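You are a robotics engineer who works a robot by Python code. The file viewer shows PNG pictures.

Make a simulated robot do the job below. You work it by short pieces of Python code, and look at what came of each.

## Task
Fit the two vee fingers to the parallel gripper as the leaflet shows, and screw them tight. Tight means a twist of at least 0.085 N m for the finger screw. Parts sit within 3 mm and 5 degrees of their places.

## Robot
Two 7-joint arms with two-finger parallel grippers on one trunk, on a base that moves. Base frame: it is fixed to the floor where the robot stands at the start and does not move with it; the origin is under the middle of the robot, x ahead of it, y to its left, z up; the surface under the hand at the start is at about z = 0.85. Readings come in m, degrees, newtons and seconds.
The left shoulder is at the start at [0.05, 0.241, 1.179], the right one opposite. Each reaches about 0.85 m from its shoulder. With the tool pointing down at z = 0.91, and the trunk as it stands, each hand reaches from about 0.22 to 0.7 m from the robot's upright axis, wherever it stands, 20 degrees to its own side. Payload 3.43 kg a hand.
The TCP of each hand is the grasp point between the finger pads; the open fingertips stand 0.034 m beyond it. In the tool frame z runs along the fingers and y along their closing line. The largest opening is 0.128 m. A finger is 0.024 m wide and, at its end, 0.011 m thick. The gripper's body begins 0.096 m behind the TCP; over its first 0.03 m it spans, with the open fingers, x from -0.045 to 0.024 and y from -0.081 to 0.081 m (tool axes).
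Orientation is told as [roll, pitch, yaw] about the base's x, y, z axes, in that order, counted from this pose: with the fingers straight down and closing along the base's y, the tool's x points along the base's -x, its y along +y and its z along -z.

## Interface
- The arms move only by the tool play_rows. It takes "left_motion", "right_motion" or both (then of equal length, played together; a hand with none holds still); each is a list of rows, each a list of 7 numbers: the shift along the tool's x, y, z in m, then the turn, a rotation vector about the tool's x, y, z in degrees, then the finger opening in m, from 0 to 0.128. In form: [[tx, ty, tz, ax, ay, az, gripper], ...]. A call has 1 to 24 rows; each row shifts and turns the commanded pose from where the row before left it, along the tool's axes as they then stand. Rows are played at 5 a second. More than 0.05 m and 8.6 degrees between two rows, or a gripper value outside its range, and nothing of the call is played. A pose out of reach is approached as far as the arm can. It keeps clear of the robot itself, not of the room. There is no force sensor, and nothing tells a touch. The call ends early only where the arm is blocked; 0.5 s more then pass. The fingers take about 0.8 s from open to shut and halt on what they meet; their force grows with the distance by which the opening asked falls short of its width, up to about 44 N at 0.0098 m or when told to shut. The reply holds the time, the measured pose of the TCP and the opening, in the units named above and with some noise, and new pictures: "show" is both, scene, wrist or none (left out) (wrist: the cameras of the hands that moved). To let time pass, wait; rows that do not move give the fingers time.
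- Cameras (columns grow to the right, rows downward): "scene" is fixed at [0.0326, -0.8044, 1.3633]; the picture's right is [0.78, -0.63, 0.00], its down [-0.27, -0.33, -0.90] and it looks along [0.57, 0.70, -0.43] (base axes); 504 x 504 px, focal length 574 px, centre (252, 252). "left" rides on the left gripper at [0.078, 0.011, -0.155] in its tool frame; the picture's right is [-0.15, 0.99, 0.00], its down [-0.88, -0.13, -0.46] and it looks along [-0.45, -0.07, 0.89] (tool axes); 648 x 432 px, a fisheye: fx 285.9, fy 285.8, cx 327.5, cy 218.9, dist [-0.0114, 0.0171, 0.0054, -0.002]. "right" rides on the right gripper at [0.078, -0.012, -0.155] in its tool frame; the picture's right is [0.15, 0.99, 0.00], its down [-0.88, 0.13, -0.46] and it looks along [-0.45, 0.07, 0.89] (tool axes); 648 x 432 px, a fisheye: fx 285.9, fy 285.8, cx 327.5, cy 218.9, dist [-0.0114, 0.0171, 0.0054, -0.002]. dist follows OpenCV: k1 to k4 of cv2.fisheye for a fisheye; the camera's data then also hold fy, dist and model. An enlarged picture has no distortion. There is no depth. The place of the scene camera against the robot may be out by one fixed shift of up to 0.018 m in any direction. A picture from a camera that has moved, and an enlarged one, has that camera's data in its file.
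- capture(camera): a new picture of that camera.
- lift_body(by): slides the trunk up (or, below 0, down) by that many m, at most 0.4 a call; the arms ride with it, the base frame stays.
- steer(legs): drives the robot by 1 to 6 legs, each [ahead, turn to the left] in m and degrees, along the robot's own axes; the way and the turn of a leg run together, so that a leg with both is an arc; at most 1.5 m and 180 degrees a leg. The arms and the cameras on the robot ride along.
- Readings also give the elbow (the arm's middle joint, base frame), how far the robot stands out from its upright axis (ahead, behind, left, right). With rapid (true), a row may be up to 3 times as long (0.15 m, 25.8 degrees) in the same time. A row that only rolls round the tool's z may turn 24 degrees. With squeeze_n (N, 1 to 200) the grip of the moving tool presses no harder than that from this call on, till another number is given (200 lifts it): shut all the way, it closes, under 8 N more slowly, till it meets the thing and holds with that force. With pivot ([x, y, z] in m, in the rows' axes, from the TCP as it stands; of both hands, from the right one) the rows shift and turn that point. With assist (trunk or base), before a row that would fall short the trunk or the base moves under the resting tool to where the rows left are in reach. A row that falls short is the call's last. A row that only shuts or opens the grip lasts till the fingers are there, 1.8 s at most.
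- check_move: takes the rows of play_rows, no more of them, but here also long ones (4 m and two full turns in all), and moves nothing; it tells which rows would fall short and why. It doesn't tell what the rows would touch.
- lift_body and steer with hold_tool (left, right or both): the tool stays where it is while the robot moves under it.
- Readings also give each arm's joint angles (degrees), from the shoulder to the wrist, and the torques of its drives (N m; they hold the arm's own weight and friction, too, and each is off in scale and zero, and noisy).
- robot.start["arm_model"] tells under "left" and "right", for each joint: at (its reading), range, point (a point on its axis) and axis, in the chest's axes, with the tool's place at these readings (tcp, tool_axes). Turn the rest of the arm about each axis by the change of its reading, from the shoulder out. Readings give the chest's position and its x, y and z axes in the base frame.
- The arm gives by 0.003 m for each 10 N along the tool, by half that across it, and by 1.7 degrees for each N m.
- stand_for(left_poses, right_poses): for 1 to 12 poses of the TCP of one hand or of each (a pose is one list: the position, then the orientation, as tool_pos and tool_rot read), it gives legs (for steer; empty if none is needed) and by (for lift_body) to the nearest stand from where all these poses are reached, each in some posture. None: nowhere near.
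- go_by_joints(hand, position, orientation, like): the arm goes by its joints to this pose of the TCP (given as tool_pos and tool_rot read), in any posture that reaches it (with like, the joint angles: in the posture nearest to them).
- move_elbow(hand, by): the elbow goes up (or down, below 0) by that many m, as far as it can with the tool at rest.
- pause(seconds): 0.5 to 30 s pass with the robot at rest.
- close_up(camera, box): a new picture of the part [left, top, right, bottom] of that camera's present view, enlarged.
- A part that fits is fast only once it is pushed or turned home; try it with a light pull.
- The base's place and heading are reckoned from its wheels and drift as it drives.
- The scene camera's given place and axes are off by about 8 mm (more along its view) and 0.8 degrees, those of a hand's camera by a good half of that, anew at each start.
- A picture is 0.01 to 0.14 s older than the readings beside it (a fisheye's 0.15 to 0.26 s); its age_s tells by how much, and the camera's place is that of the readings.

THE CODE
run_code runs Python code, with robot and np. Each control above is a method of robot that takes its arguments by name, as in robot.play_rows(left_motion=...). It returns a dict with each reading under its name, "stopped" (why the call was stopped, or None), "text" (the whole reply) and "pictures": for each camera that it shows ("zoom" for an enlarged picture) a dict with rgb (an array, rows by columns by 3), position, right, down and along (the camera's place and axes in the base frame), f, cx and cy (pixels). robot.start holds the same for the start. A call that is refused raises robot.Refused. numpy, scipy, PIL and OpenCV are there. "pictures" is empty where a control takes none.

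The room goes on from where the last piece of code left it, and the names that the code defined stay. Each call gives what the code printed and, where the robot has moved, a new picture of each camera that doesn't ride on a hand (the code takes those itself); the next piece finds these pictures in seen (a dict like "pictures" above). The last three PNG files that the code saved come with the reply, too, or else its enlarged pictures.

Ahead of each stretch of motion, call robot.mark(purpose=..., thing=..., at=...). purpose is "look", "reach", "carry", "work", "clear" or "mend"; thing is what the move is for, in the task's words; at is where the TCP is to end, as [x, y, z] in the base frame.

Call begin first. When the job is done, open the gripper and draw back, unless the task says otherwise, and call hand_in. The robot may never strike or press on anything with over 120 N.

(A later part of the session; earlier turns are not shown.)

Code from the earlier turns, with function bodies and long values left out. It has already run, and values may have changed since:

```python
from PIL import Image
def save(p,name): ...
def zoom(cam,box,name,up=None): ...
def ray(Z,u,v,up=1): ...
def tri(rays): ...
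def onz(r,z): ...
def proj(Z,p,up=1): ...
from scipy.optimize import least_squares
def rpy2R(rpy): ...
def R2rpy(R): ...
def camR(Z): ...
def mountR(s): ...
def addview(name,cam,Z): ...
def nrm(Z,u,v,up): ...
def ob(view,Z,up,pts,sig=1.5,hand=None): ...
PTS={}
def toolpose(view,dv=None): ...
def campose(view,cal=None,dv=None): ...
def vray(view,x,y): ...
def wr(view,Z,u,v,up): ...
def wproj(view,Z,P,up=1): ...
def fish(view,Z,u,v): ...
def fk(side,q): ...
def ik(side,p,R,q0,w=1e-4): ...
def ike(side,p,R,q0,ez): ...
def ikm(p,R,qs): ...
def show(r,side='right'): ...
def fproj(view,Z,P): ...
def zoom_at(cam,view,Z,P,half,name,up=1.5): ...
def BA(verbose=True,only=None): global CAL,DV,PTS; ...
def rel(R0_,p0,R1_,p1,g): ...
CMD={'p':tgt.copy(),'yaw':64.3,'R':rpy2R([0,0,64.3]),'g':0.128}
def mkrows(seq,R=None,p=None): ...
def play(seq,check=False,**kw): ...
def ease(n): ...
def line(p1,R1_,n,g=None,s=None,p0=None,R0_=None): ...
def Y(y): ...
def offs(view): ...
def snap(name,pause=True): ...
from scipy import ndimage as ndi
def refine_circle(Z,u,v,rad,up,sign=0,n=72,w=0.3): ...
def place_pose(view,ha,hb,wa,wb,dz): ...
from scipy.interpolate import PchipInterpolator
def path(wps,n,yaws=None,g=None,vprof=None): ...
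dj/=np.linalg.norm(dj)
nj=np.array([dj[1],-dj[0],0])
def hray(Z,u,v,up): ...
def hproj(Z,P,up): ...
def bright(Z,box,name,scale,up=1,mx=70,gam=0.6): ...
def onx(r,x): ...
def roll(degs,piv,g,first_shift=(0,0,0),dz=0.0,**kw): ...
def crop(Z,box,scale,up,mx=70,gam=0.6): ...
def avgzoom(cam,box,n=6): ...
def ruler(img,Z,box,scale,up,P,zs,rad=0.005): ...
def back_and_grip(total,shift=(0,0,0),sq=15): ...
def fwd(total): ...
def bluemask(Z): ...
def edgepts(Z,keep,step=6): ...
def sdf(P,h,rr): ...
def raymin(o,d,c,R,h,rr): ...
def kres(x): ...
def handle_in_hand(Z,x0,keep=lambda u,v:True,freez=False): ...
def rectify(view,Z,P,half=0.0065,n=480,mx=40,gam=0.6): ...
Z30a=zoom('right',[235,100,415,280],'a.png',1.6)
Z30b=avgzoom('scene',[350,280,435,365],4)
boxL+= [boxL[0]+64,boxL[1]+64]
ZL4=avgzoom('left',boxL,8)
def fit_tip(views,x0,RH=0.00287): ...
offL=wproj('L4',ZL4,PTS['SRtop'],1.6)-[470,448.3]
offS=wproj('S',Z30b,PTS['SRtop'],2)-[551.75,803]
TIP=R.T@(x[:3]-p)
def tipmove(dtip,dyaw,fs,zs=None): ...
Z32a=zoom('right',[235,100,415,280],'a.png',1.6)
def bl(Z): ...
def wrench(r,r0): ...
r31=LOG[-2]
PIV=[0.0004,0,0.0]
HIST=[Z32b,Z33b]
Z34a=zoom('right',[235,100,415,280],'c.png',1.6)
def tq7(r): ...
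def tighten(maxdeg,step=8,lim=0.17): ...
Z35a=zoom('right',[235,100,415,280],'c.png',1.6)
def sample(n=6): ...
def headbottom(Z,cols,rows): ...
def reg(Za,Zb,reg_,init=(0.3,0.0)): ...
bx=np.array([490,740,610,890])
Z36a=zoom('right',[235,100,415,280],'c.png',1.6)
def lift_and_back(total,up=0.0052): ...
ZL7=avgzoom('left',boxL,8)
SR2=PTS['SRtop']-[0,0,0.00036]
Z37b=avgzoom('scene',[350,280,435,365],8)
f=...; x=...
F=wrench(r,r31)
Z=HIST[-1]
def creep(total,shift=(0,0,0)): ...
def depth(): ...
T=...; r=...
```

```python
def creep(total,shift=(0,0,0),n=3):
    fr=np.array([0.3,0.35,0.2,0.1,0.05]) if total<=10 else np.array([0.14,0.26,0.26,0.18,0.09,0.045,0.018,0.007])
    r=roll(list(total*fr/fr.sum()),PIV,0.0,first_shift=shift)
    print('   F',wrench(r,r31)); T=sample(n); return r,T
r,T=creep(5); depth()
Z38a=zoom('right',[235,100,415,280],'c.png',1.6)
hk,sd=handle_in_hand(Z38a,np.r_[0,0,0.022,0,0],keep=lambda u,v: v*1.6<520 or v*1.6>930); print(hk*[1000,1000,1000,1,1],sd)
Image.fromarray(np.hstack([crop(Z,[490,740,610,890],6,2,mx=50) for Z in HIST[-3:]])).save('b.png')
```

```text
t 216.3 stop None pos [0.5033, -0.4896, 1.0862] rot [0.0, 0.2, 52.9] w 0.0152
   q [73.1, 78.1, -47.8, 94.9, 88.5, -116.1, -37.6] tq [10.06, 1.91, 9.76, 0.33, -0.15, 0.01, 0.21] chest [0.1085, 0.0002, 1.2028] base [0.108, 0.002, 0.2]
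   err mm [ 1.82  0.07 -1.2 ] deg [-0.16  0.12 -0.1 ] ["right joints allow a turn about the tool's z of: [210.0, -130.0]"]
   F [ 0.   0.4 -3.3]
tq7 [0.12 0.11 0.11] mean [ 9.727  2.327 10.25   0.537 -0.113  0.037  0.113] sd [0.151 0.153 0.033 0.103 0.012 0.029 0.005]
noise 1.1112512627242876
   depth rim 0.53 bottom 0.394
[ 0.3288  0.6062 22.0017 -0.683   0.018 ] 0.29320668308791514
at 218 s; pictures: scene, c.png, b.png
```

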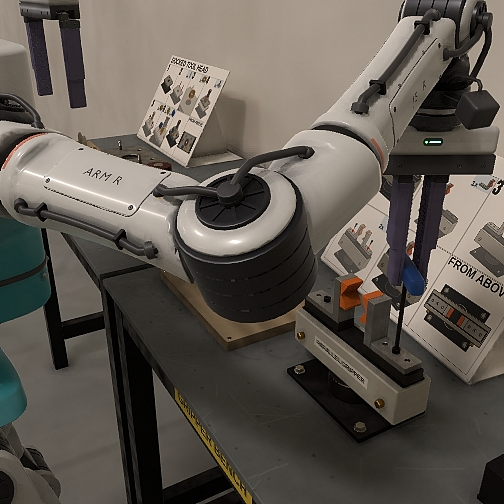

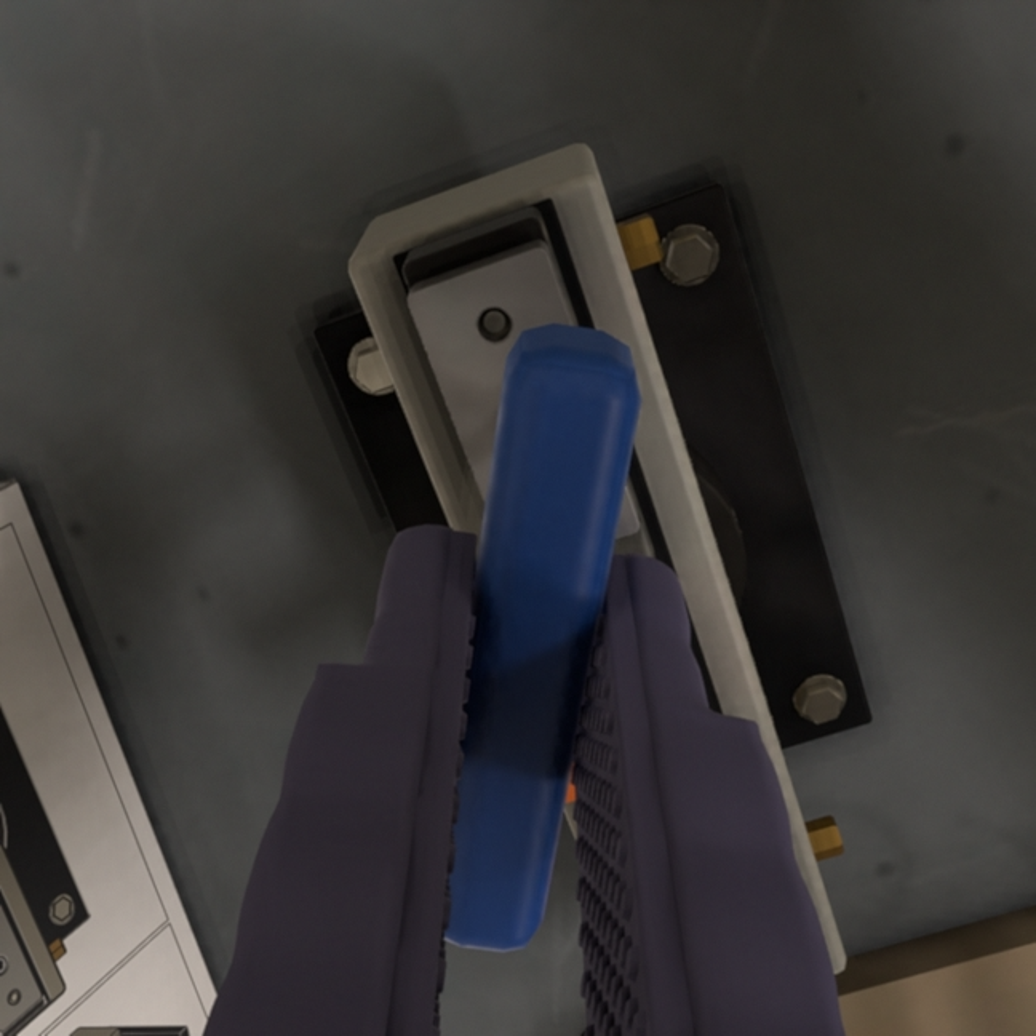

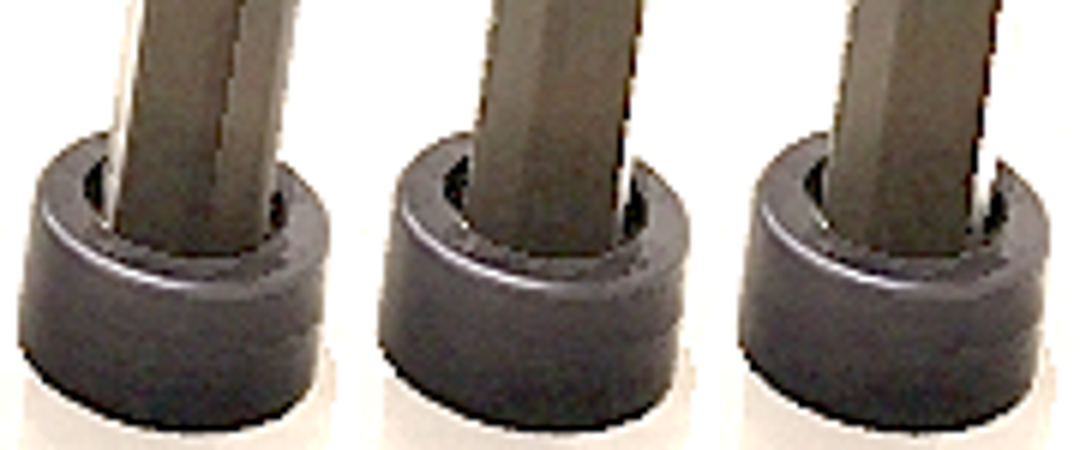

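```python
r,T=creep(10); depth()
Z39a=zoom('right',[235,100,415,280],'c.png',1.6)
def hshift(Za,Zb):
    out=[]
    for rows in((225,290),(520,580)):
        def cen(Z):
            im=Z['rgb'].astype(float); w=np.clip((im[...,2]-im[...,0])/(im[...,2]+5)-0.25,0,0.25)[rows[0]:rows[1],270:410]
            return np.mean(np.sum(w>0.125,1)*0+ (w*np.arange(140)).sum(1)/w.sum(1))
        out.append(round(cen(Zb)-cen(Za),2))
    return out
print([hshift(Z30a,Z) for Z in (Z32a,Z34a,Z35a,Z36a,Z38a,Z39a)])
Image.fromarray(np.hstack([crop(Z,[490,740,610,890],6,2,mx=50) for Z in HIST[-3:]])).save('b.png')
```

```text
t 219.0 stop None pos [0.5034, -0.4898, 1.0873] rot [0.4, 0.4, 42.6] w 0.0152
   q [72.9, 77.8, -47.5, 94.4, 88.4, -116.4, -27.7] tq [9.62, 1.97, 9.14, 0.16, -0.51, 0.13, 0.25] chest [0.1083, 0.0006, 1.2029] base [0.108, 0.0021, 0.2]
   err mm [ 1.87 -0.09 -0.1 ] deg [ 0.02  0.57 -0.4 ] ["right joints allow a turn about the tool's z of: [200.0, -140.0]"]
   F [-0.6  1.4 -1.2]
tq7 [0.14 0.13 0.15] mean [ 9.08   2.357  9.283  0.537 -0.39   0.187  0.14 ] sd [0.108 0.137 0.09  0.101 0.008 0.045 0.008]
noise 1.106453611724065
   depth rim 0.532 bottom 0.396
[[np.float64(0.46), np.float64(0.23)], [np.float64(-0.3), np.float64(-0.01)], [np.float64(-1.66), np.float64(-0.35)], [np.float64(-0.33), np.float64(0.08)], [np.float64(-0.05), np.float64(0.53)], [np.float64(0.33), np.float64(0.47)]]
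at 220 s; pictures: scene, c.png, b.png
```

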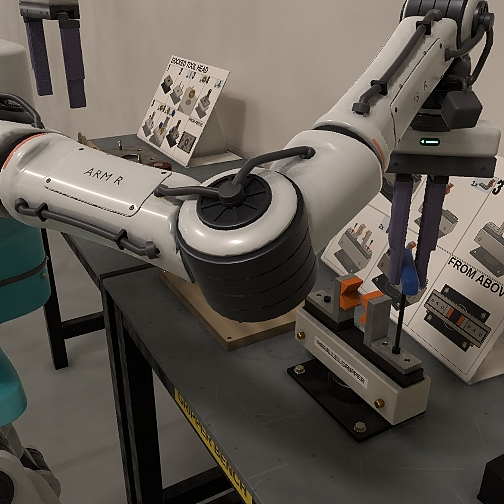

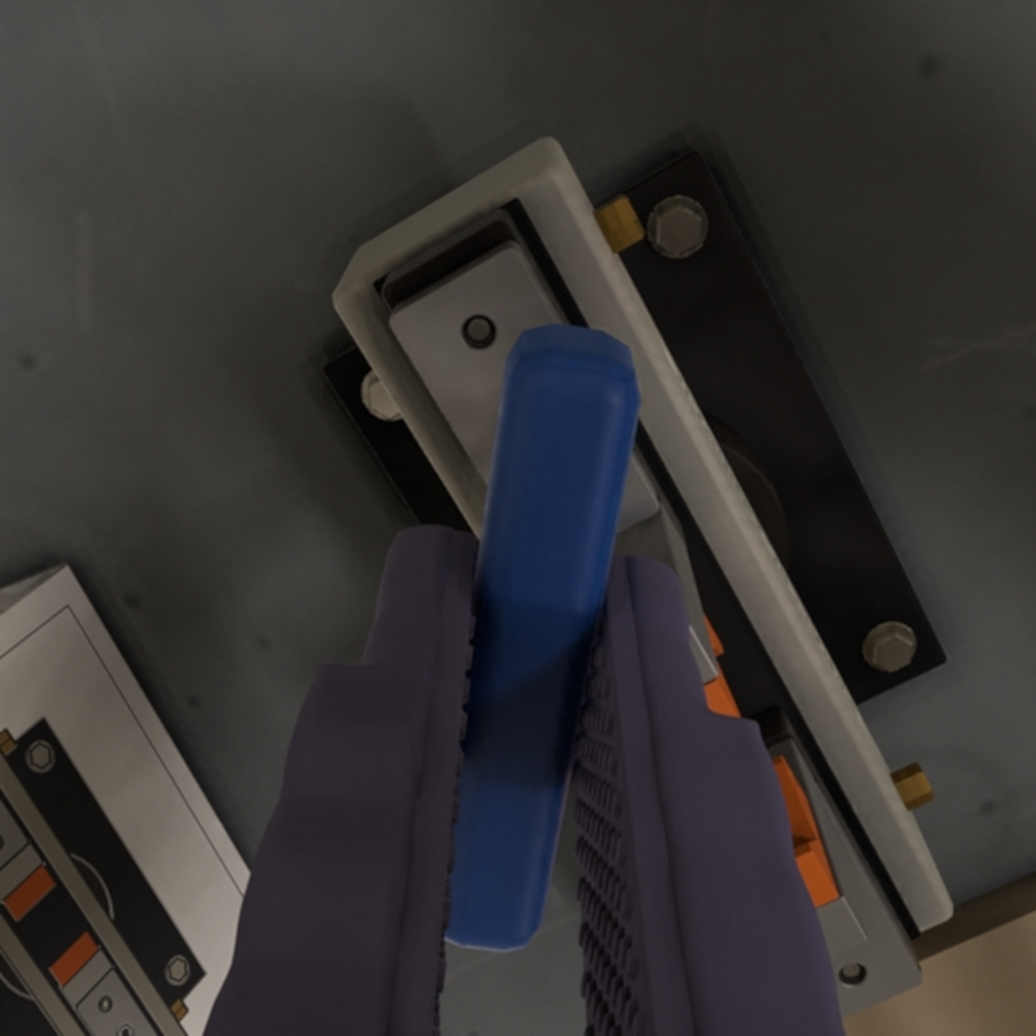

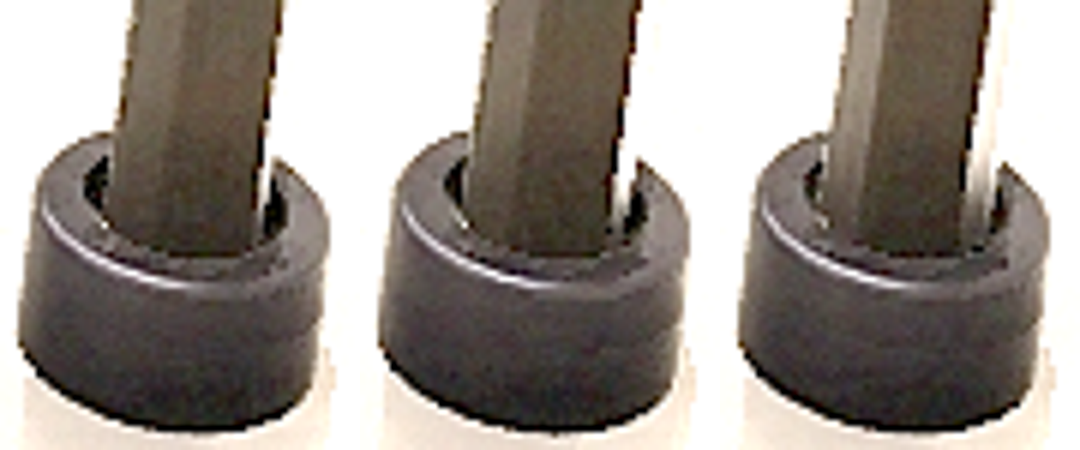

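```python
r=roll([0.3,0.25,0.2,0.15,0.1,0.07,0.05,0.03],PIV,0.0); T=sample(4)
```

```text
t 222.1 stop None pos [0.5021, -0.4888, 1.0871] rot [-0.1, -0.2, 41.9] w 0.0152
   q [72.5, 78.7, -47.2, 95.4, 88.7, -115.5, -26.6] tq [8.96, 1.97, 8.35, 0.21, -0.1, -0.32, 0.16] chest [0.1085, 0.0005, 1.2029] base [0.108, 0.002, 0.2]
   err mm [ 0.57  0.92 -0.3 ] deg [ 0.06 -0.22  0.05] ["right joints allow a turn about the tool's z of: [190.0, -140.0]"]
tq7 [0.12 0.11 0.13 0.13] mean [ 8.55   2.05   8.748  0.525 -0.073 -0.25   0.122] sd [0.08  0.112 0.084 0.052 0.018 0.022 0.008]
at 224 s; pictures: scene
```

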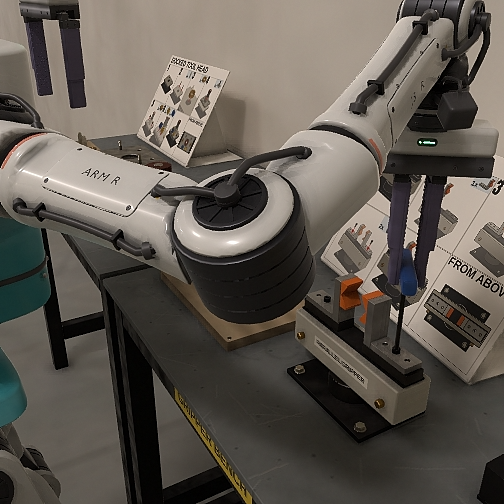

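```python
r,T=creep(15); depth()
Image.fromarray(np.hstack([crop(Z,[490,740,610,890],6,2,mx=50) for Z in HIST[-3:]])).save('b.png')
```

```text
t 225.8 stop None pos [0.5043, -0.4888, 1.0872] rot [0.0, 0.2, 26.8] w 0.0152
   q [72.3, 78.0, -46.9, 94.8, 88.3, -116.2, -11.7] tq [8.82, 2.02, 8.73, 0.72, -0.13, -0.03, 0.28] chest [0.1084, 0.0004, 1.2029] base [0.108, 0.002, 0.2]
   err mm [ 2.71  1.   -0.2 ] deg [-0.09  0.18 -0.05] ["right joints allow a turn about the tool's z of: [180.0, -160.0]"]
   F [ 0.2  0.4 -0. ]
tq7 [0.21 0.16 0.18] mean [ 8.873  2.293  8.923  0.68  -0.057  0.013  0.183] sd [0.033 0.06  0.074 0.193 0.071 0.017 0.021]
noise 1.1076864518065757
   depth rim 0.536 bottom 0.4
at 227 s; pictures: scene, b.png
```

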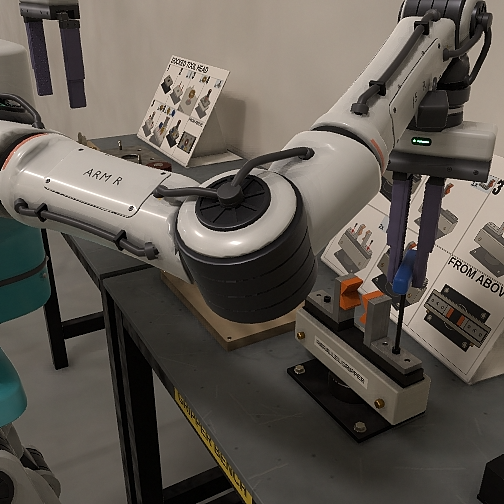

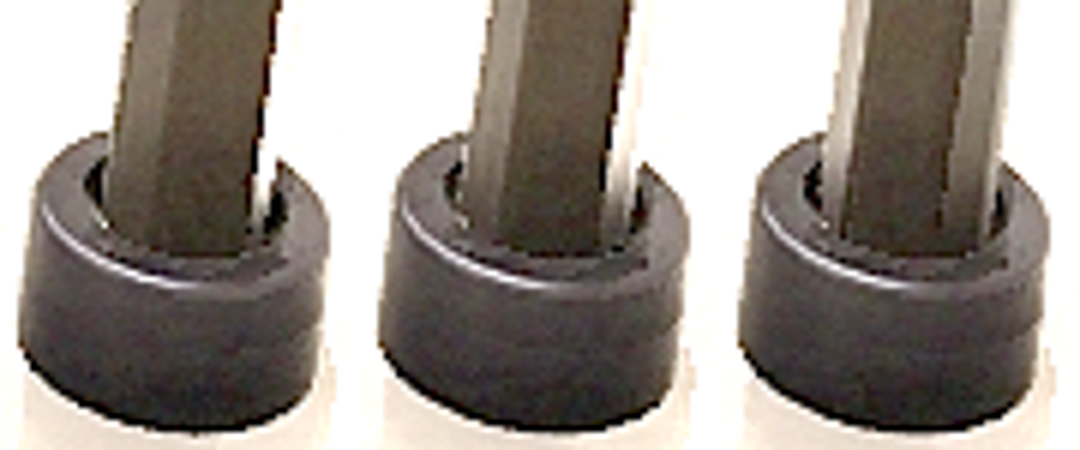

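```python
P0=CMD['p']+CMD['R']@TIP; y0=R2rpy(CMD['R'])[2]; print(P0,y0)
off=P0-np.r_[PTS['SRtop'][:2],P0[2]]; print(off)
SLt=PTS['SLtop']; zt=0.9755
pe=np.r_[SLt[:2]+off[:2],0.9685]
a=np.r_[P0[:2],zt]; b=np.r_[pe[:2],zt]
wps=[np.r_[P0[:2],0.9665],a-0.008*nj+0.002*dj,a-0.027*nj+0.02*dj,(a+b)/2-0.033*nj,b-0.027*nj-0.02*dj,b-0.008*nj-0.002*dj,pe]
P=np.array([P0]+wps); L=np.r_[0,np.cumsum(np.linalg.norm(np.diff(P,axis=0),axis=1))]; f=PchipInterpolator(L,P)
v=np.array([2.5,5.5,7,8.5]+[10]*15+[8.5,7,5,3,1.2]); s=np.cumsum(v)/v.sum()
rate=np.array([2,2,6]+[8.5]*18+[7,4,1.2]); rate=rate/rate.sum()*(201-y0); print(rate.max()); ys=y0+np.cumsum(rate)
seq=[(f(s[i]*L[-1])-Y(ys[i])@TIP,Y(ys[i]),0.0) for i in range(24)]
for q,y in zip(seq,ys):
    t=q[0]+q[1]@TIP-P0; print((round(t@dj*1000),round(t@nj*1000),round(t[2]*1000),round(y)),end=' ')
print(robot.check_move(right_motion=mkrows(seq))['text'])
```

```text
[ 0.5013 -0.4901  0.9591] 26.850000000000048
[-0.0003 -0.0008  0.    ]
8.449058219178081
(0, 0, 2, 29) (0, 0, 7, 31) (1, -3, 13, 37) (3, -9, 16, 45) (7, -17, 16, 54) (15, -24, 16, 62) (22, -27, 16, 71) (31, -29, 16, 79) (40, -30, 16, 87) (49, -31, 16, 96) (59, -32, 16, 104) (68, -33, 16, 113) (77, -33, 16, 121) (87, -33, 16, 130) (96, -32, 16, 138) (105, -30, 16, 147) (113, -28, 16, 155) (121, -24, 16, 164) (128, -18, 16, 172) (133, -11, 16, 180) (135, -6, 16, 189) (136, -3, 13, 196) (136, -1, 10, 200) (136, 0, 9, 201) every row is in reach
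at 227 s; pictures: scene
```

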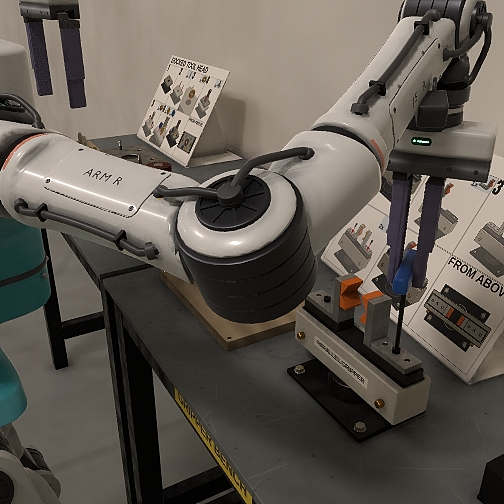

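```python
robot.mark(purpose='carry',thing='hex key',at=[float(x) for x in seq[-1][0]])
r=play(seq); print(r['right_elbow'],[l for l in r['text'].split('\n') if 'allow' in l])
R40=snap('R40'); r40=r
Z40b=avgzoom('scene',[285,245,370,330],4); Image.fromarray(crop(Z40b,[430,520,570,710],8,2,mx=50)).save('b.png')
L8=robot.capture(camera='left')['pictures']['left']; addview('L8','left',L8)
boxL2=[boxL[0]+16,boxL[1],boxL[2]+16,boxL[3]]
ZL8=avgzoom('left',boxL2,8); Image.fromarray(ZL8['rgb'].astype(np.uint8)).resize((1036,1036),Image.BICUBIC).save('a.png')
Z40a=zoom('right',[235,100,415,280],'c.png',1.6)
```

```text
t 232.4 stop None pos [0.5245, -0.3552, 1.0966] rot [0.3, 0.0, -159.3] w 0.0152
   q [85.5, 65.0, -59.8, 104.7, 94.7, -115.8, -160.5] tq [10.5, 0.15, 8.78, -0.23, -0.04, 0.08, -0.02] chest [0.1083, 0.0005, 1.2029] base [0.108, 0.002, 0.2]
   err mm [ 1.97  0.69 -0.16] deg [-0.28 -0.11 -0.3 ]
[0.3069, -0.5164, 1.1996] ["right joints allow a turn about the tool's z of: [330.0, -10.0]"]
R40 [ 0.5244 -0.3551  1.095 ] [   0.24   -0.05 -159.31] vs cmd mm [ 1.87  0.81 -1.75] [-0.24 -0.04 -0.31]
noise 1.1095973529976457
noise 1.3164429055651037
at 233 s; pictures: scene, b.png, a.png, c.png
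```

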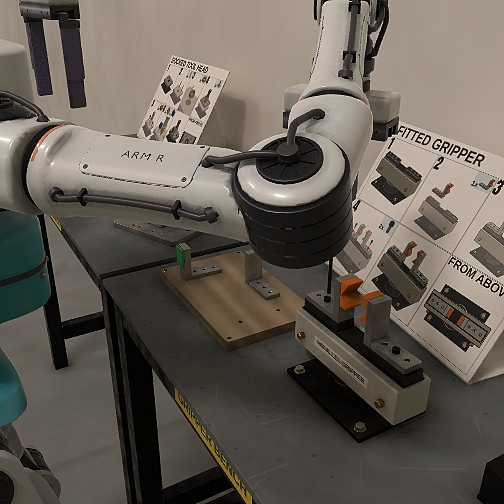

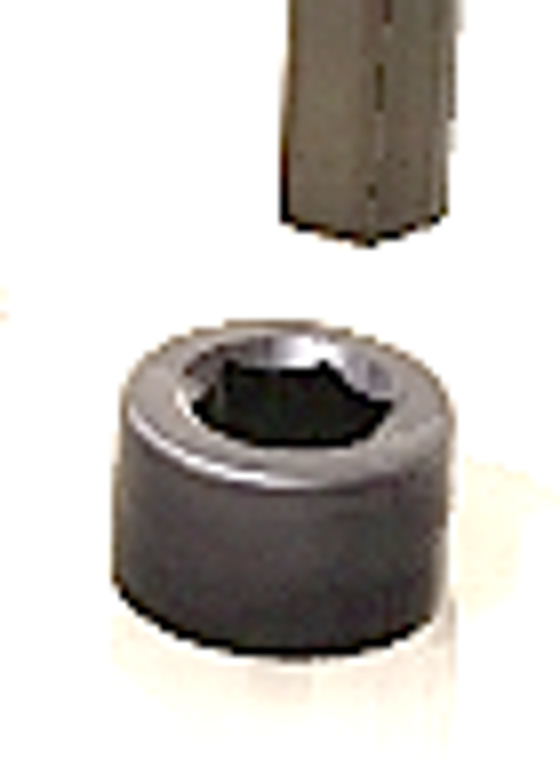

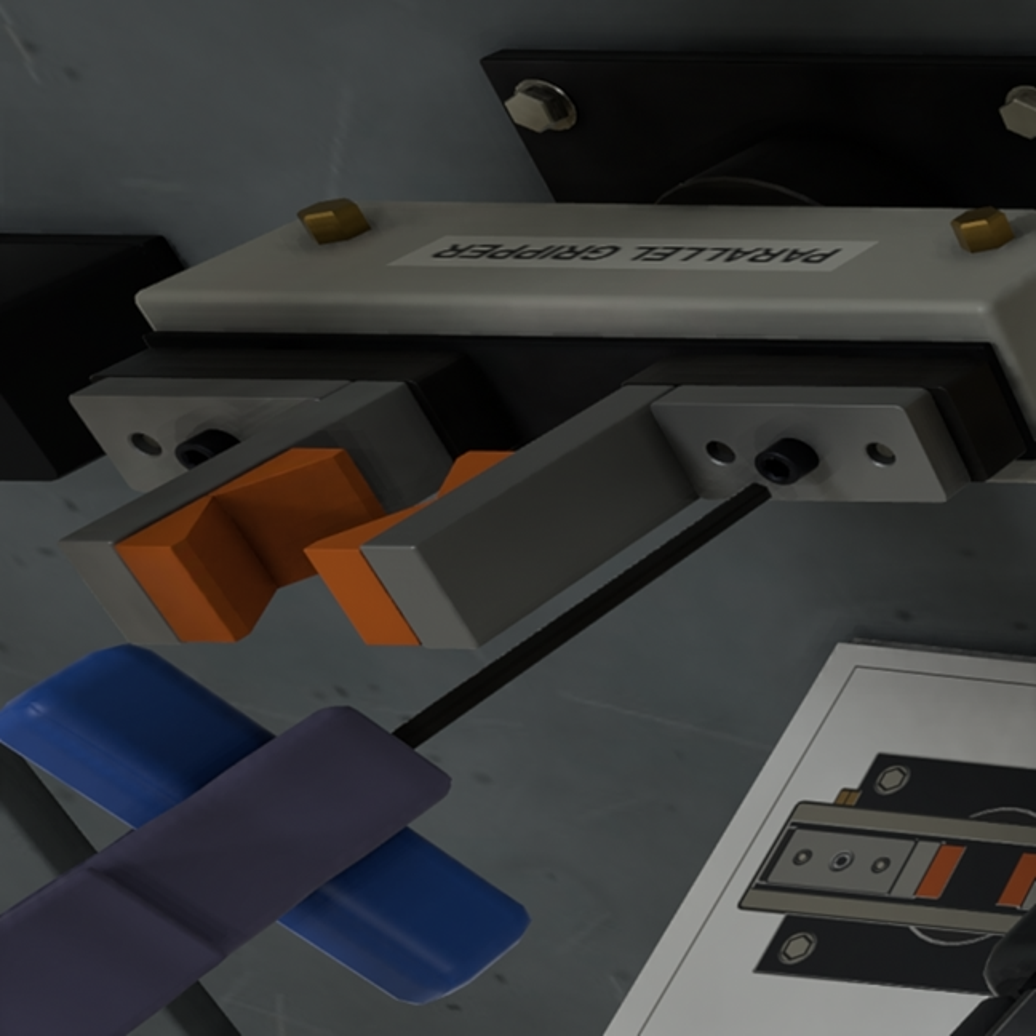

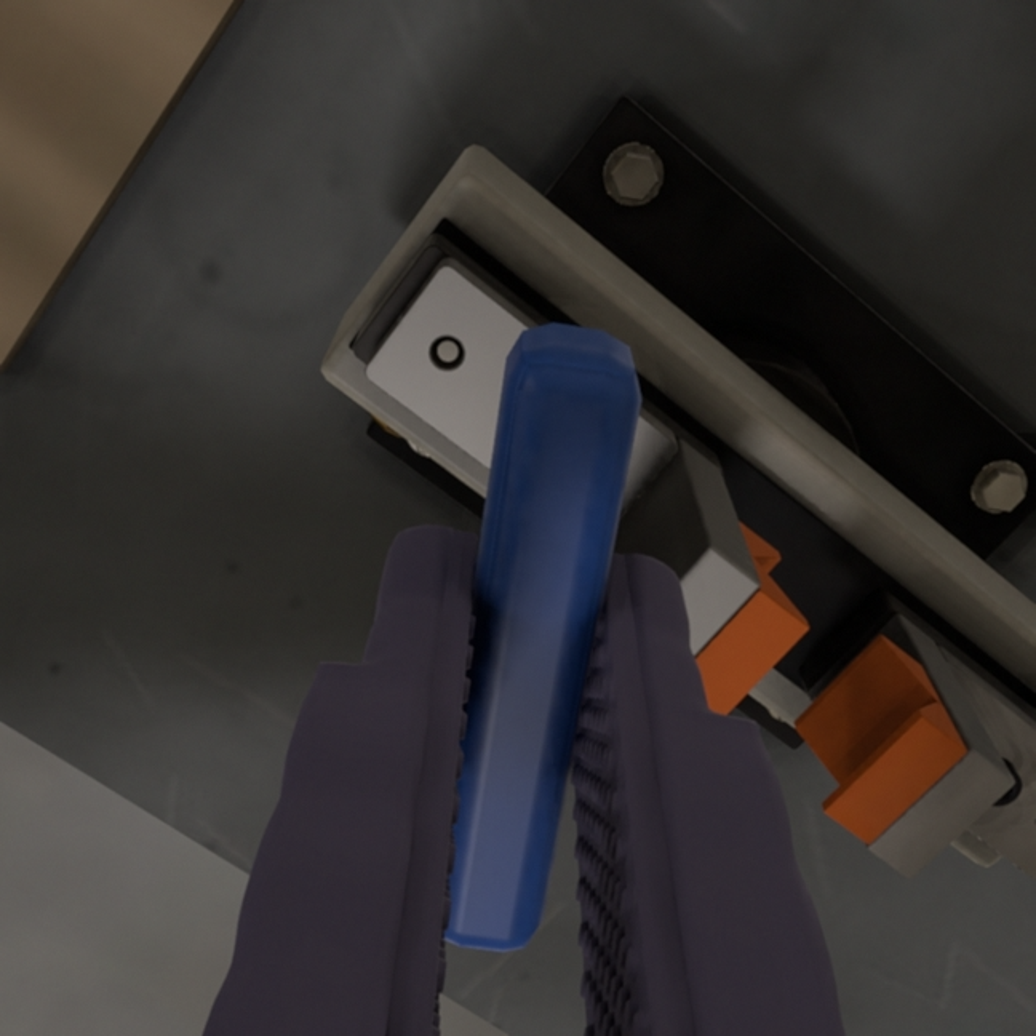

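```python
Image.fromarray(crop(ZL8,[688,416,848,528],10,1.6,mx=60)).save('a.png')
```

```text
at 233 s; pictures: a.png
```

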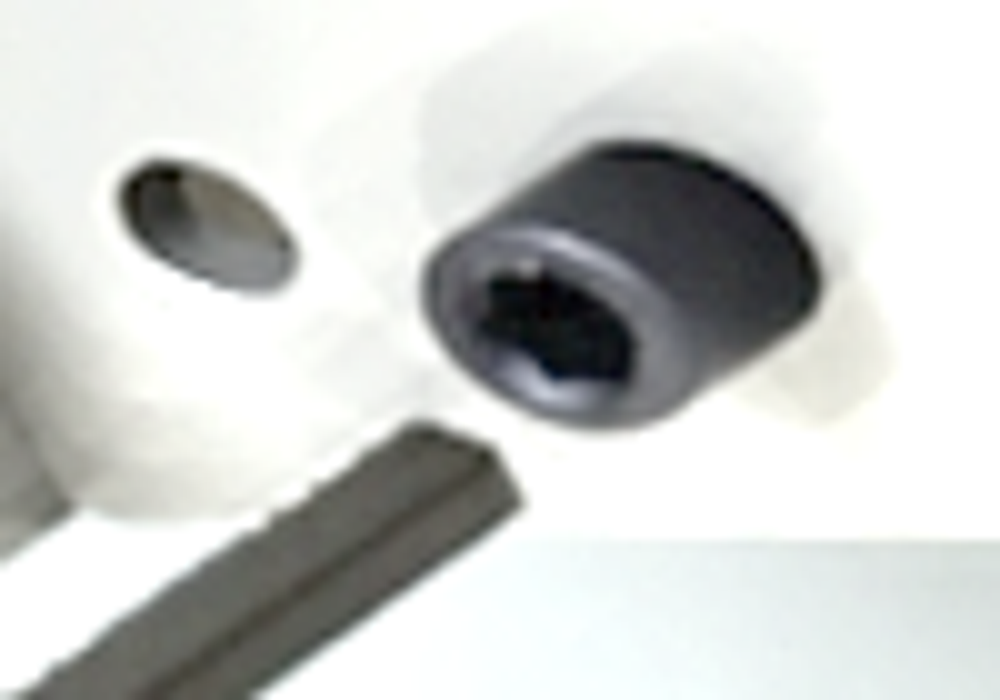

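```python
offL2=wproj('L8',ZL8,SLt,1.6)-[776.8,468.2]; offS2=wproj('S',Z40b,SLt,2)-[502,618]; print(offL2,offS2)
x,f=fit_tip([('S',Z40b,2,offS2,[(499.75,575.5),(522.5,582),(542.5,574)]),('L8',ZL8,1.6,offL2,[(755.2,483.0),(766.9,487.5),(772,496.5)])],SLt+[0.002,0,0.005]); e=x[:3]-SLt; print(x,f,e*1000)
assert np.linalg.norm(e[:2])<0.004 and 0.003<e[2]<0.008
robot.mark(purpose='work',thing='first finger screw',at=[0.5228,-0.355,1.088])
r=play(tipmove([-e[0],-e[1],-(e[2]-0.0015)],1.0,[0.4,0.85,1,1],[0.15,0.5,0.85,1]))
R41=snap('R41'); r41=r
Z41b=avgzoom('scene',[285,245,370,330],4); Image.fromarray(crop(Z41b,[430,520,570,710],8,2,mx=50)).save('b.png')
ZL9=avgzoom('left',boxL2,8); Image.fromarray(crop(ZL9,[688,416,848,528],10,1.6,mx=60)).save('a.png')
```

```text
[-7.2187  2.6634] [-0.619   2.2533]
[ 0.5255 -0.3547  0.9682 -1.5121] [-0.1142  0.6998  1.3989 -0.9461 -0.6087 -0.4499  0.4114 -2.6408  2.2478 -3.1181 -2.4298  3.892 ] [2.2856 0.2035 5.6095]
t 233.9 stop None pos [0.5226, -0.3559, 1.0932] rot [0.0, -0.2, -158.1] w 0.0152
   q [84.8, 65.6, -59.8, 105.3, 94.9, -115.3, -161.6] tq [10.66, 0.31, 9.13, 0.37, 0.01, 0.05, 0.03] chest [0.1084, 0.0004, 1.2029] base [0.108, 0.002, 0.2]
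   err mm [2.35 0.2  0.54] deg [-0.07  0.19 -0.1 ]
R41 [ 0.521  -0.3564  1.0914] [   0.05   -0.08 -158.08] vs cmd mm [ 0.74 -0.29 -1.24] [-0.07  0.05 -0.08]
noise 1.1091498836520939
noise 1.4646292834450143
at 234 s; pictures: scene, b.png, a.png
```

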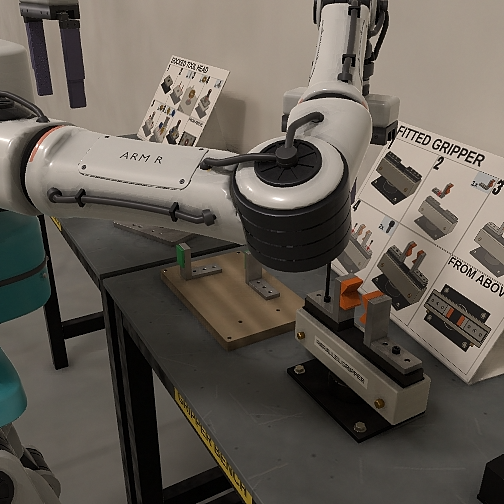

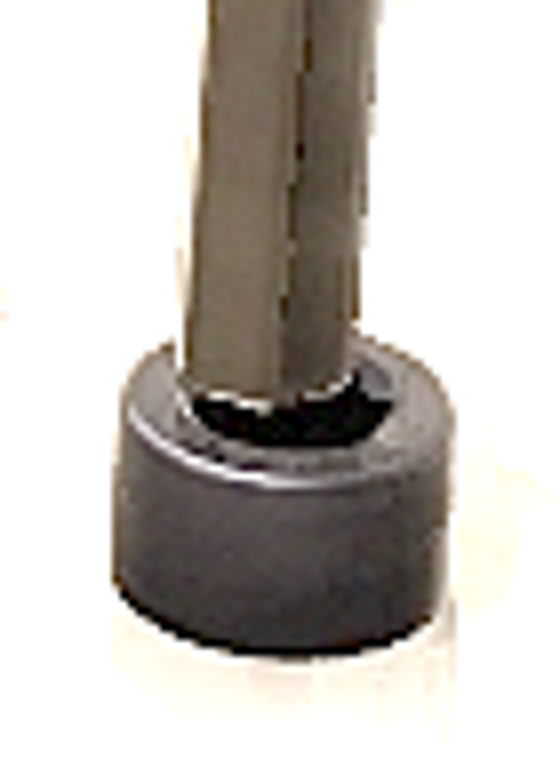

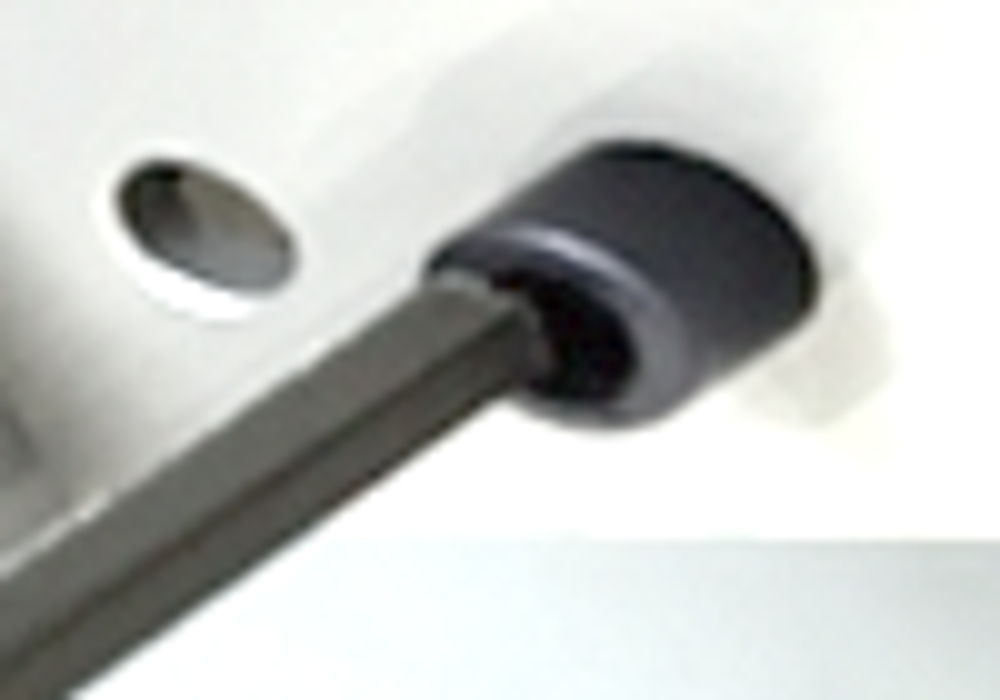

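```python
x,f=fit_tip([('S',Z41b,2,offS2,[(475,616.25),(498.75,622.75),(518.75,615.75)]),('L8',ZL8,1.6,offL2,[(759.5,459.5),(771.5,463.7),(776.5,473)])],SLt+[-0.001,0,0.001]); e=x[:3]-SLt; print(x,f,e*1000)
assert np.linalg.norm(e[:2])<0.002 and 0.0<e[2]<0.003
r=play(tipmove([-e[0]*0.85,-e[1]*0.85,-(e[2]+0.0033)],0,[0.7,1,1,1,1,1],[0.02,0.1,0.3,0.6,0.87,1])); r31=r41; print('F',wrench(r,r41))
T=sample(1)
Z42b=avgzoom('scene',[285,245,370,330],4); Image.fromarray(crop(Z42b,[430,520,570,710],8,2,mx=50)).save('b.png')
ZL10=avgzoom('left',boxL2,4); Image.fromarray(np.hstack([ZL9['rgb'][300:,:400],ZL10['rgb'][300:,:400]]).astype(np.uint8)).resize((1200,522),Image.BICUBIC).save('a.png')
```

```text
[  0.5216  -0.3554   0.9645 -10.9853] [ 0.6626 -0.8291 -0.2941 -0.5743  0.4302  0.5838 -0.7824 -1.8835  0.5631 -0.5726  0.4948  0.2256] [-1.6011 -0.5056  1.9186]
t 235.9 stop None pos [0.5224, -0.3545, 1.0879] rot [0.2, 0.1, -158.3] w 0.0152
   q [84.0, 66.1, -59.8, 106.0, 94.4, -114.2, -161.5] tq [8.9, 0.32, 7.66, 0.5, 0.38, -0.21, -0.01] chest [0.1084, 0.0006, 1.2029] base [0.108, 0.002, 0.2]
   err mm [0.79 1.17 0.46] deg [-0.15 -0.17 -0.3 ]
F [ 1.2 -0.4  4.1]
tq7 [0.07] mean [ 9.33  0.15  7.23  0.26  0.36 -0.29  0.07] sd [0. 0. 0. 0. 0. 0. 0.]
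noise 1.107705476069137
noise 2.1192070709920774
at 236 s; pictures: scene, b.png, a.png
```

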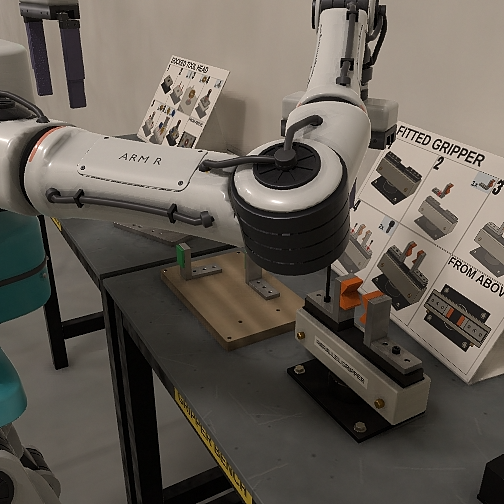

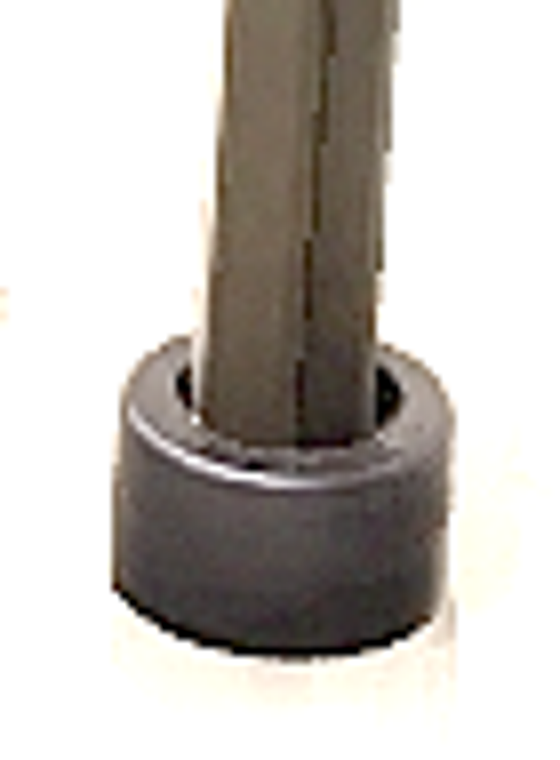

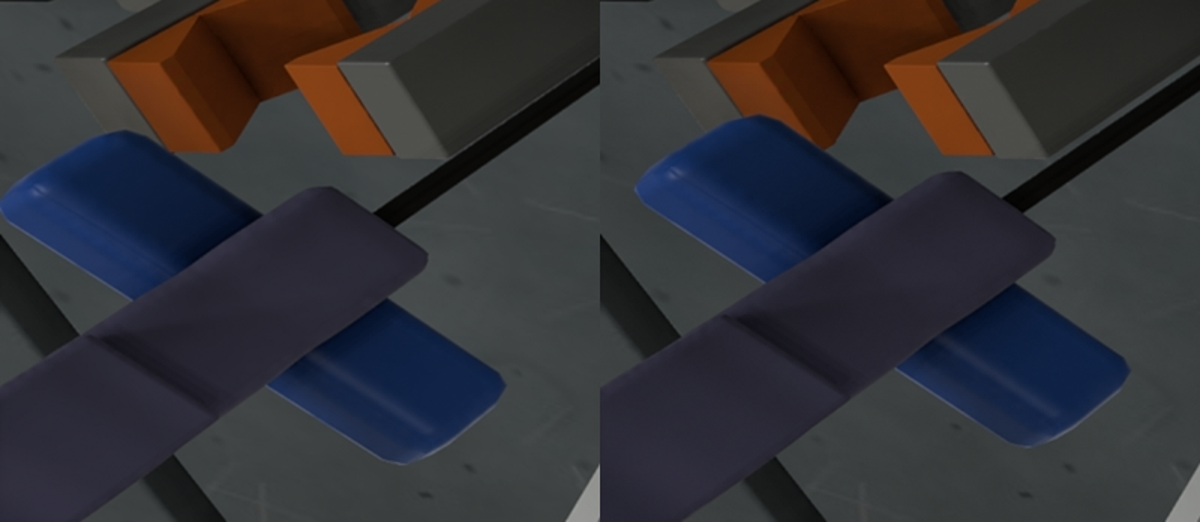

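```python
P=SLt+[0,0,0.095]; J=np.array([wproj('L8',ZL8,P+dd)-wproj('L8',ZL8,P) for dd in np.eye(3)*0.001]); print(J, 'expected',np.array([1.2,0.4,-5.2])@J)
r=roll([4,8,8,8,8,4],PIV,0.0,first_shift=(0.0003,-0.0001,0)); print('F',wrench(r,r41))
HL=[Z42b,avgzoom('scene',[285,245,370,330],3)]
def regL(Za,Zb,reg_,init=0.5):
    a=ndi.gaussian_filter(Za['rgb'].astype(float).mean(2),0.8); b=ndi.gaussian_filter(Zb['rgb'].astype(float).mean(2),0.8)
    l,t,rr,bb=reg_; yy,xx=np.mgrid[t:bb,l:rr]
    f=lambda s:(ndi.map_coordinates(a,[yy-s[0],xx+0.06*s[0]],order=3)*s[1]-b[yy,xx]).ravel()
    return round(least_squares(f,[init,1.0],x_scale=[1,0.1]).x[0]/3.75,3)
def depthL(): print('rim',[regL(HL[0],Z,(233,318,262,326)) for Z in HL],'bottom',[regL(HL[0],Z,(234,335,266,346)) for Z in HL])
depthL()
Image.fromarray(np.hstack([crop(Z,[440,570,560,710],8,2,mx=50) for Z in HL[-2:]])).save('b.png')
```

```text
[[ 2.1867  2.4132]
 [ 2.9249 -0.3411]
 [-3.3589  2.3141]] expected [21.2604 -9.2738]
t 237.9 stop None pos [0.5226, -0.3544, 1.0868] rot [0.0, 0.0, 162.0] w 0.0152
   q [83.6, 65.7, -59.3, 105.6, 94.3, -114.6, -121.8] tq [10.32, -0.04, 8.76, 0.03, 0.12, -0.08, 0.08] chest [0.1083, 0.0005, 1.2029] base [0.1079, 0.002, 0.2]
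   err mm [ 0.7   1.09 -0.64] deg [ 0.  0. -0.] ["right joints allow a turn about the tool's z of: [290.0, -50.0]"]
F [ 0.5 -0.   0.8]
noise 1.1105358763504996
rim [np.float64(-0.0), np.float64(0.084)] bottom [np.float64(-0.0), np.float64(0.075)]
at 238 s; pictures: scene, b.png
```

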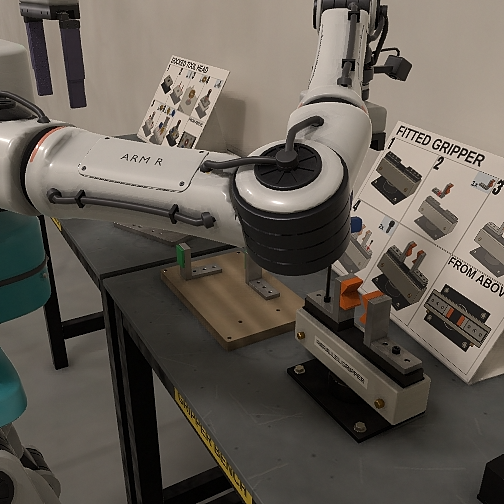

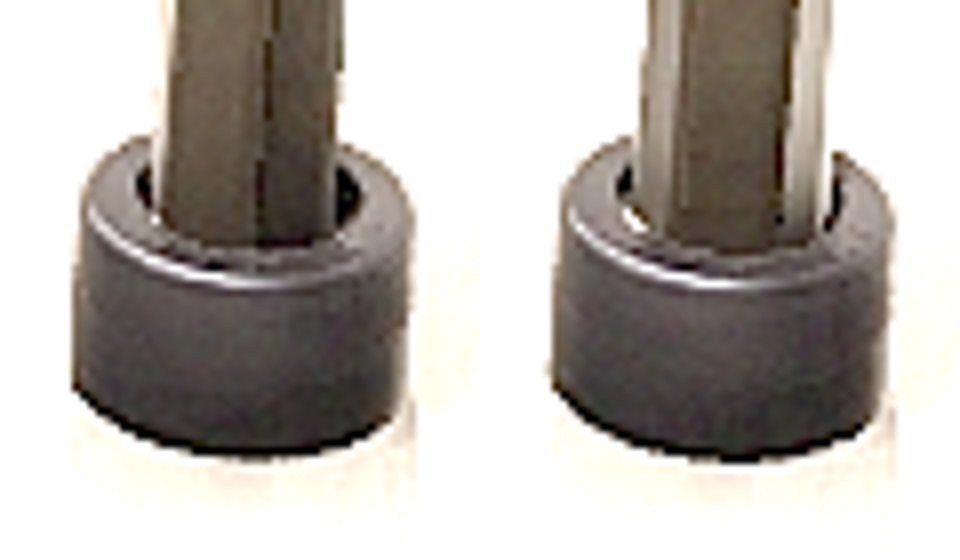

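```python
r=roll([6,14,20,20,20,20,14,6],PIV,0.0); print('F',wrench(r,r41))
HL.append(avgzoom('scene',[285,245,370,330],3)); depthL()
Image.fromarray(np.hstack([crop(Z,[440,570,560,710],8,2,mx=50) for Z in HL[-2:]])).save('b.png')
```

```text
t 239.9 stop None pos [0.523, -0.3548, 1.0873] rot [-0.2, 0.0, 42.0] w 0.0152
   q [82.3, 65.3, -57.7, 105.5, 93.7, -115.2, -1.7] tq [10.27, 0.76, 8.65, 0.28, -0.01, 0.04, 0.06] chest [0.1084, 0.0004, 1.2029] base [0.108, 0.002, 0.2]
   err mm [ 0.42  0.55 -0.14] deg [-0.15 -0.13 -0.  ] ["right joints allow a turn about the tool's z of: [170.0, -170.0]"]
F [-0.   0.1  1.3]
noise 1.1075409198107387
rim [np.float64(-0.0), np.float64(0.084), np.float64(0.413)] bottom [np.float64(-0.0), np.float64(0.075), np.float64(0.402)]
at 240 s; pictures: scene, b.png
```

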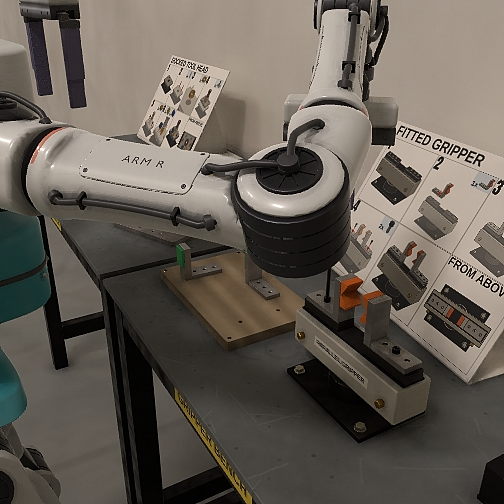

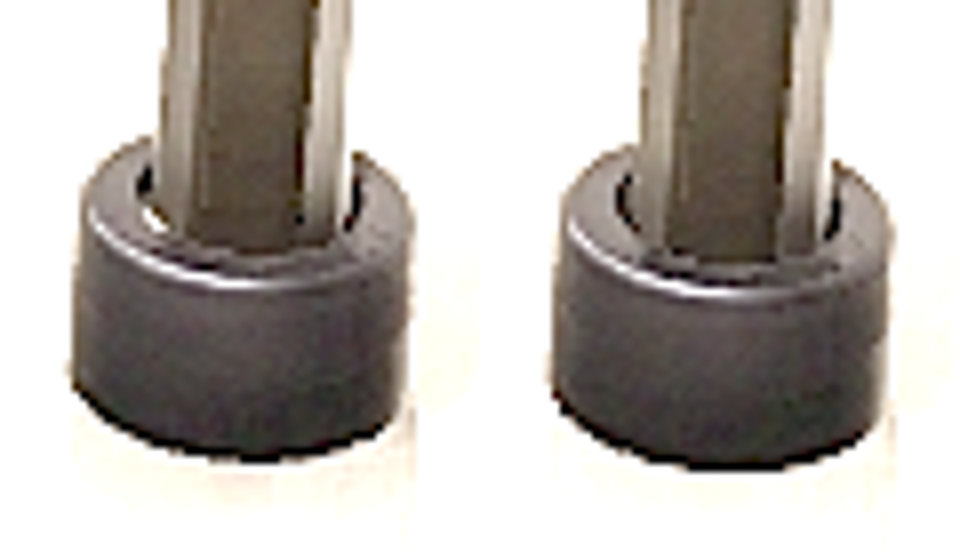

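```python
import inspect
robot.mark(purpose='work',thing='first finger screw',at=[0.523,-0.355,1.087])
r,T=creep(60,n=4)
HL.append(avgzoom('scene',[285,245,370,330],3)); depthL()
```

```text
t 241.7 stop None pos [0.5231, -0.3552, 1.0872] rot [-0.1, -0.1, -18.0] w 0.0152
   q [81.8, 65.2, -57.0, 105.6, 93.5, -115.5, 58.3] tq [11.55, 0.7, 10.27, 0.47, 0.16, 0.19, 0.1] chest [0.1087, 0.0002, 1.2029] base [0.108, 0.002, 0.2]
   err mm [ 0.44  0.54 -0.24] deg [-0.13 -0.06 -0.  ] ["right joints allow a turn about the tool's z of: [110.0, -230.0]"]
   F [ 0.  -0.6 -3.2]
tq7 [0.06 0.07 0.08 0.09] mean [11.647  0.53  10.092  0.242  0.078  0.113  0.075] sd [0.183 0.143 0.127 0.108 0.015 0.04  0.011]
noise 1.1076892410645633
rim [np.float64(-0.0), np.float64(0.084), np.float64(0.413), np.float64(0.536)] bottom [np.float64(-0.0), np.float64(0.075), np.float64(0.402), np.float64(0.416)]
at 244 s; pictures: scene, 587_zoom.png, 588_zoom.png, 589_zoom.png
```

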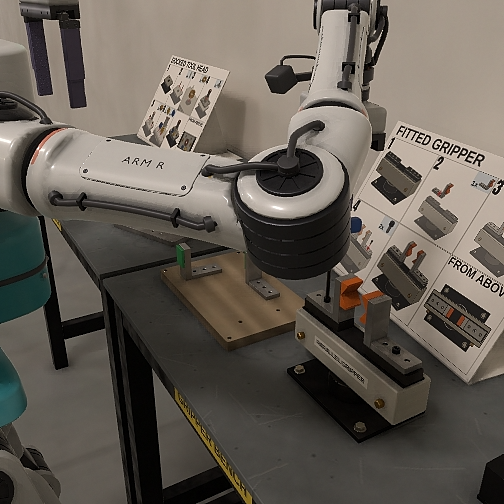

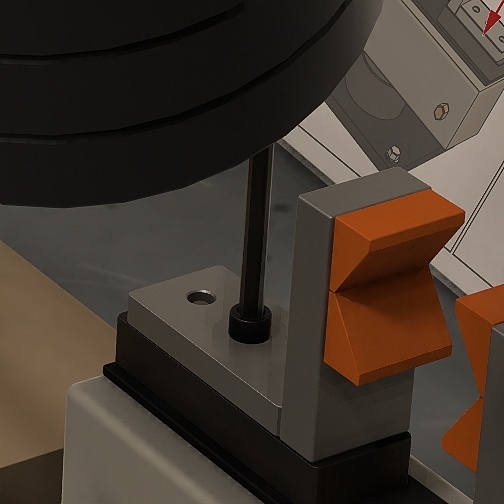

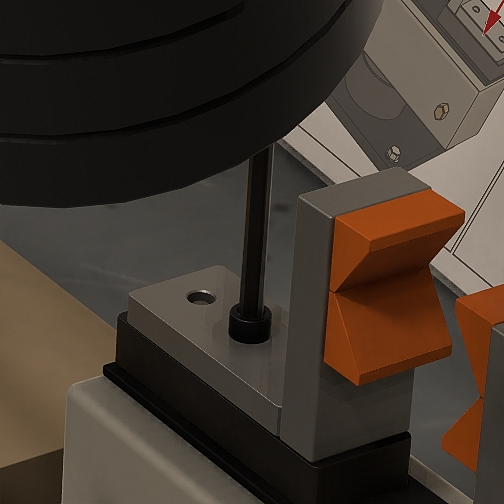

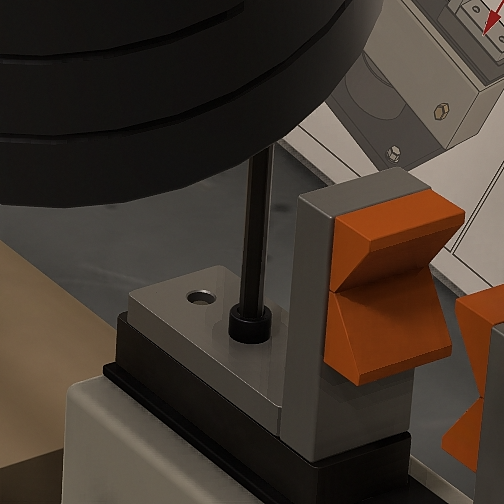

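```python
r,T=creep(40,n=4)
HL.append(avgzoom('scene',[285,245,370,330],3)); depthL()
```

```text
t 245.4 stop None pos [0.5229, -0.3551, 1.0872] rot [0.0, -0.3, -57.6] w 0.0152
   q [81.5, 65.0, -56.6, 105.7, 93.2, -115.8, 98.0] tq [11.64, -0.5, 10.52, -0.19, 0.44, 0.38, 0.22] chest [0.1084, 0.0, 1.2029] base [0.108, 0.002, 0.2]
   err mm [ 0.41  0.86 -0.24] deg [-0.25 -0.16  0.4 ] ["right joints allow a turn about the tool's z of: [70.0, -270.0]"]
   F [ 0.1 -1.6 -3.7]
tq7 [0.13 0.14 0.23 0.15] mean [11.868 -0.245 10.407  0.39   0.29   0.52   0.162] sd [0.15  0.25  0.145 0.225 0.14  0.107 0.04 ]
noise 1.1084823863962887
rim [np.float64(-0.0), np.float64(0.084), np.float64(0.413), np.float64(0.536), np.float64(0.54)] bottom [np.float64(-0.0), np.float64(0.075), np.float64(0.402), np.float64(0.416), np.float64(0.414)]
at 247 s; pictures: scene, 596_zoom.png, 597_zoom.png, 598_zoom.png
```

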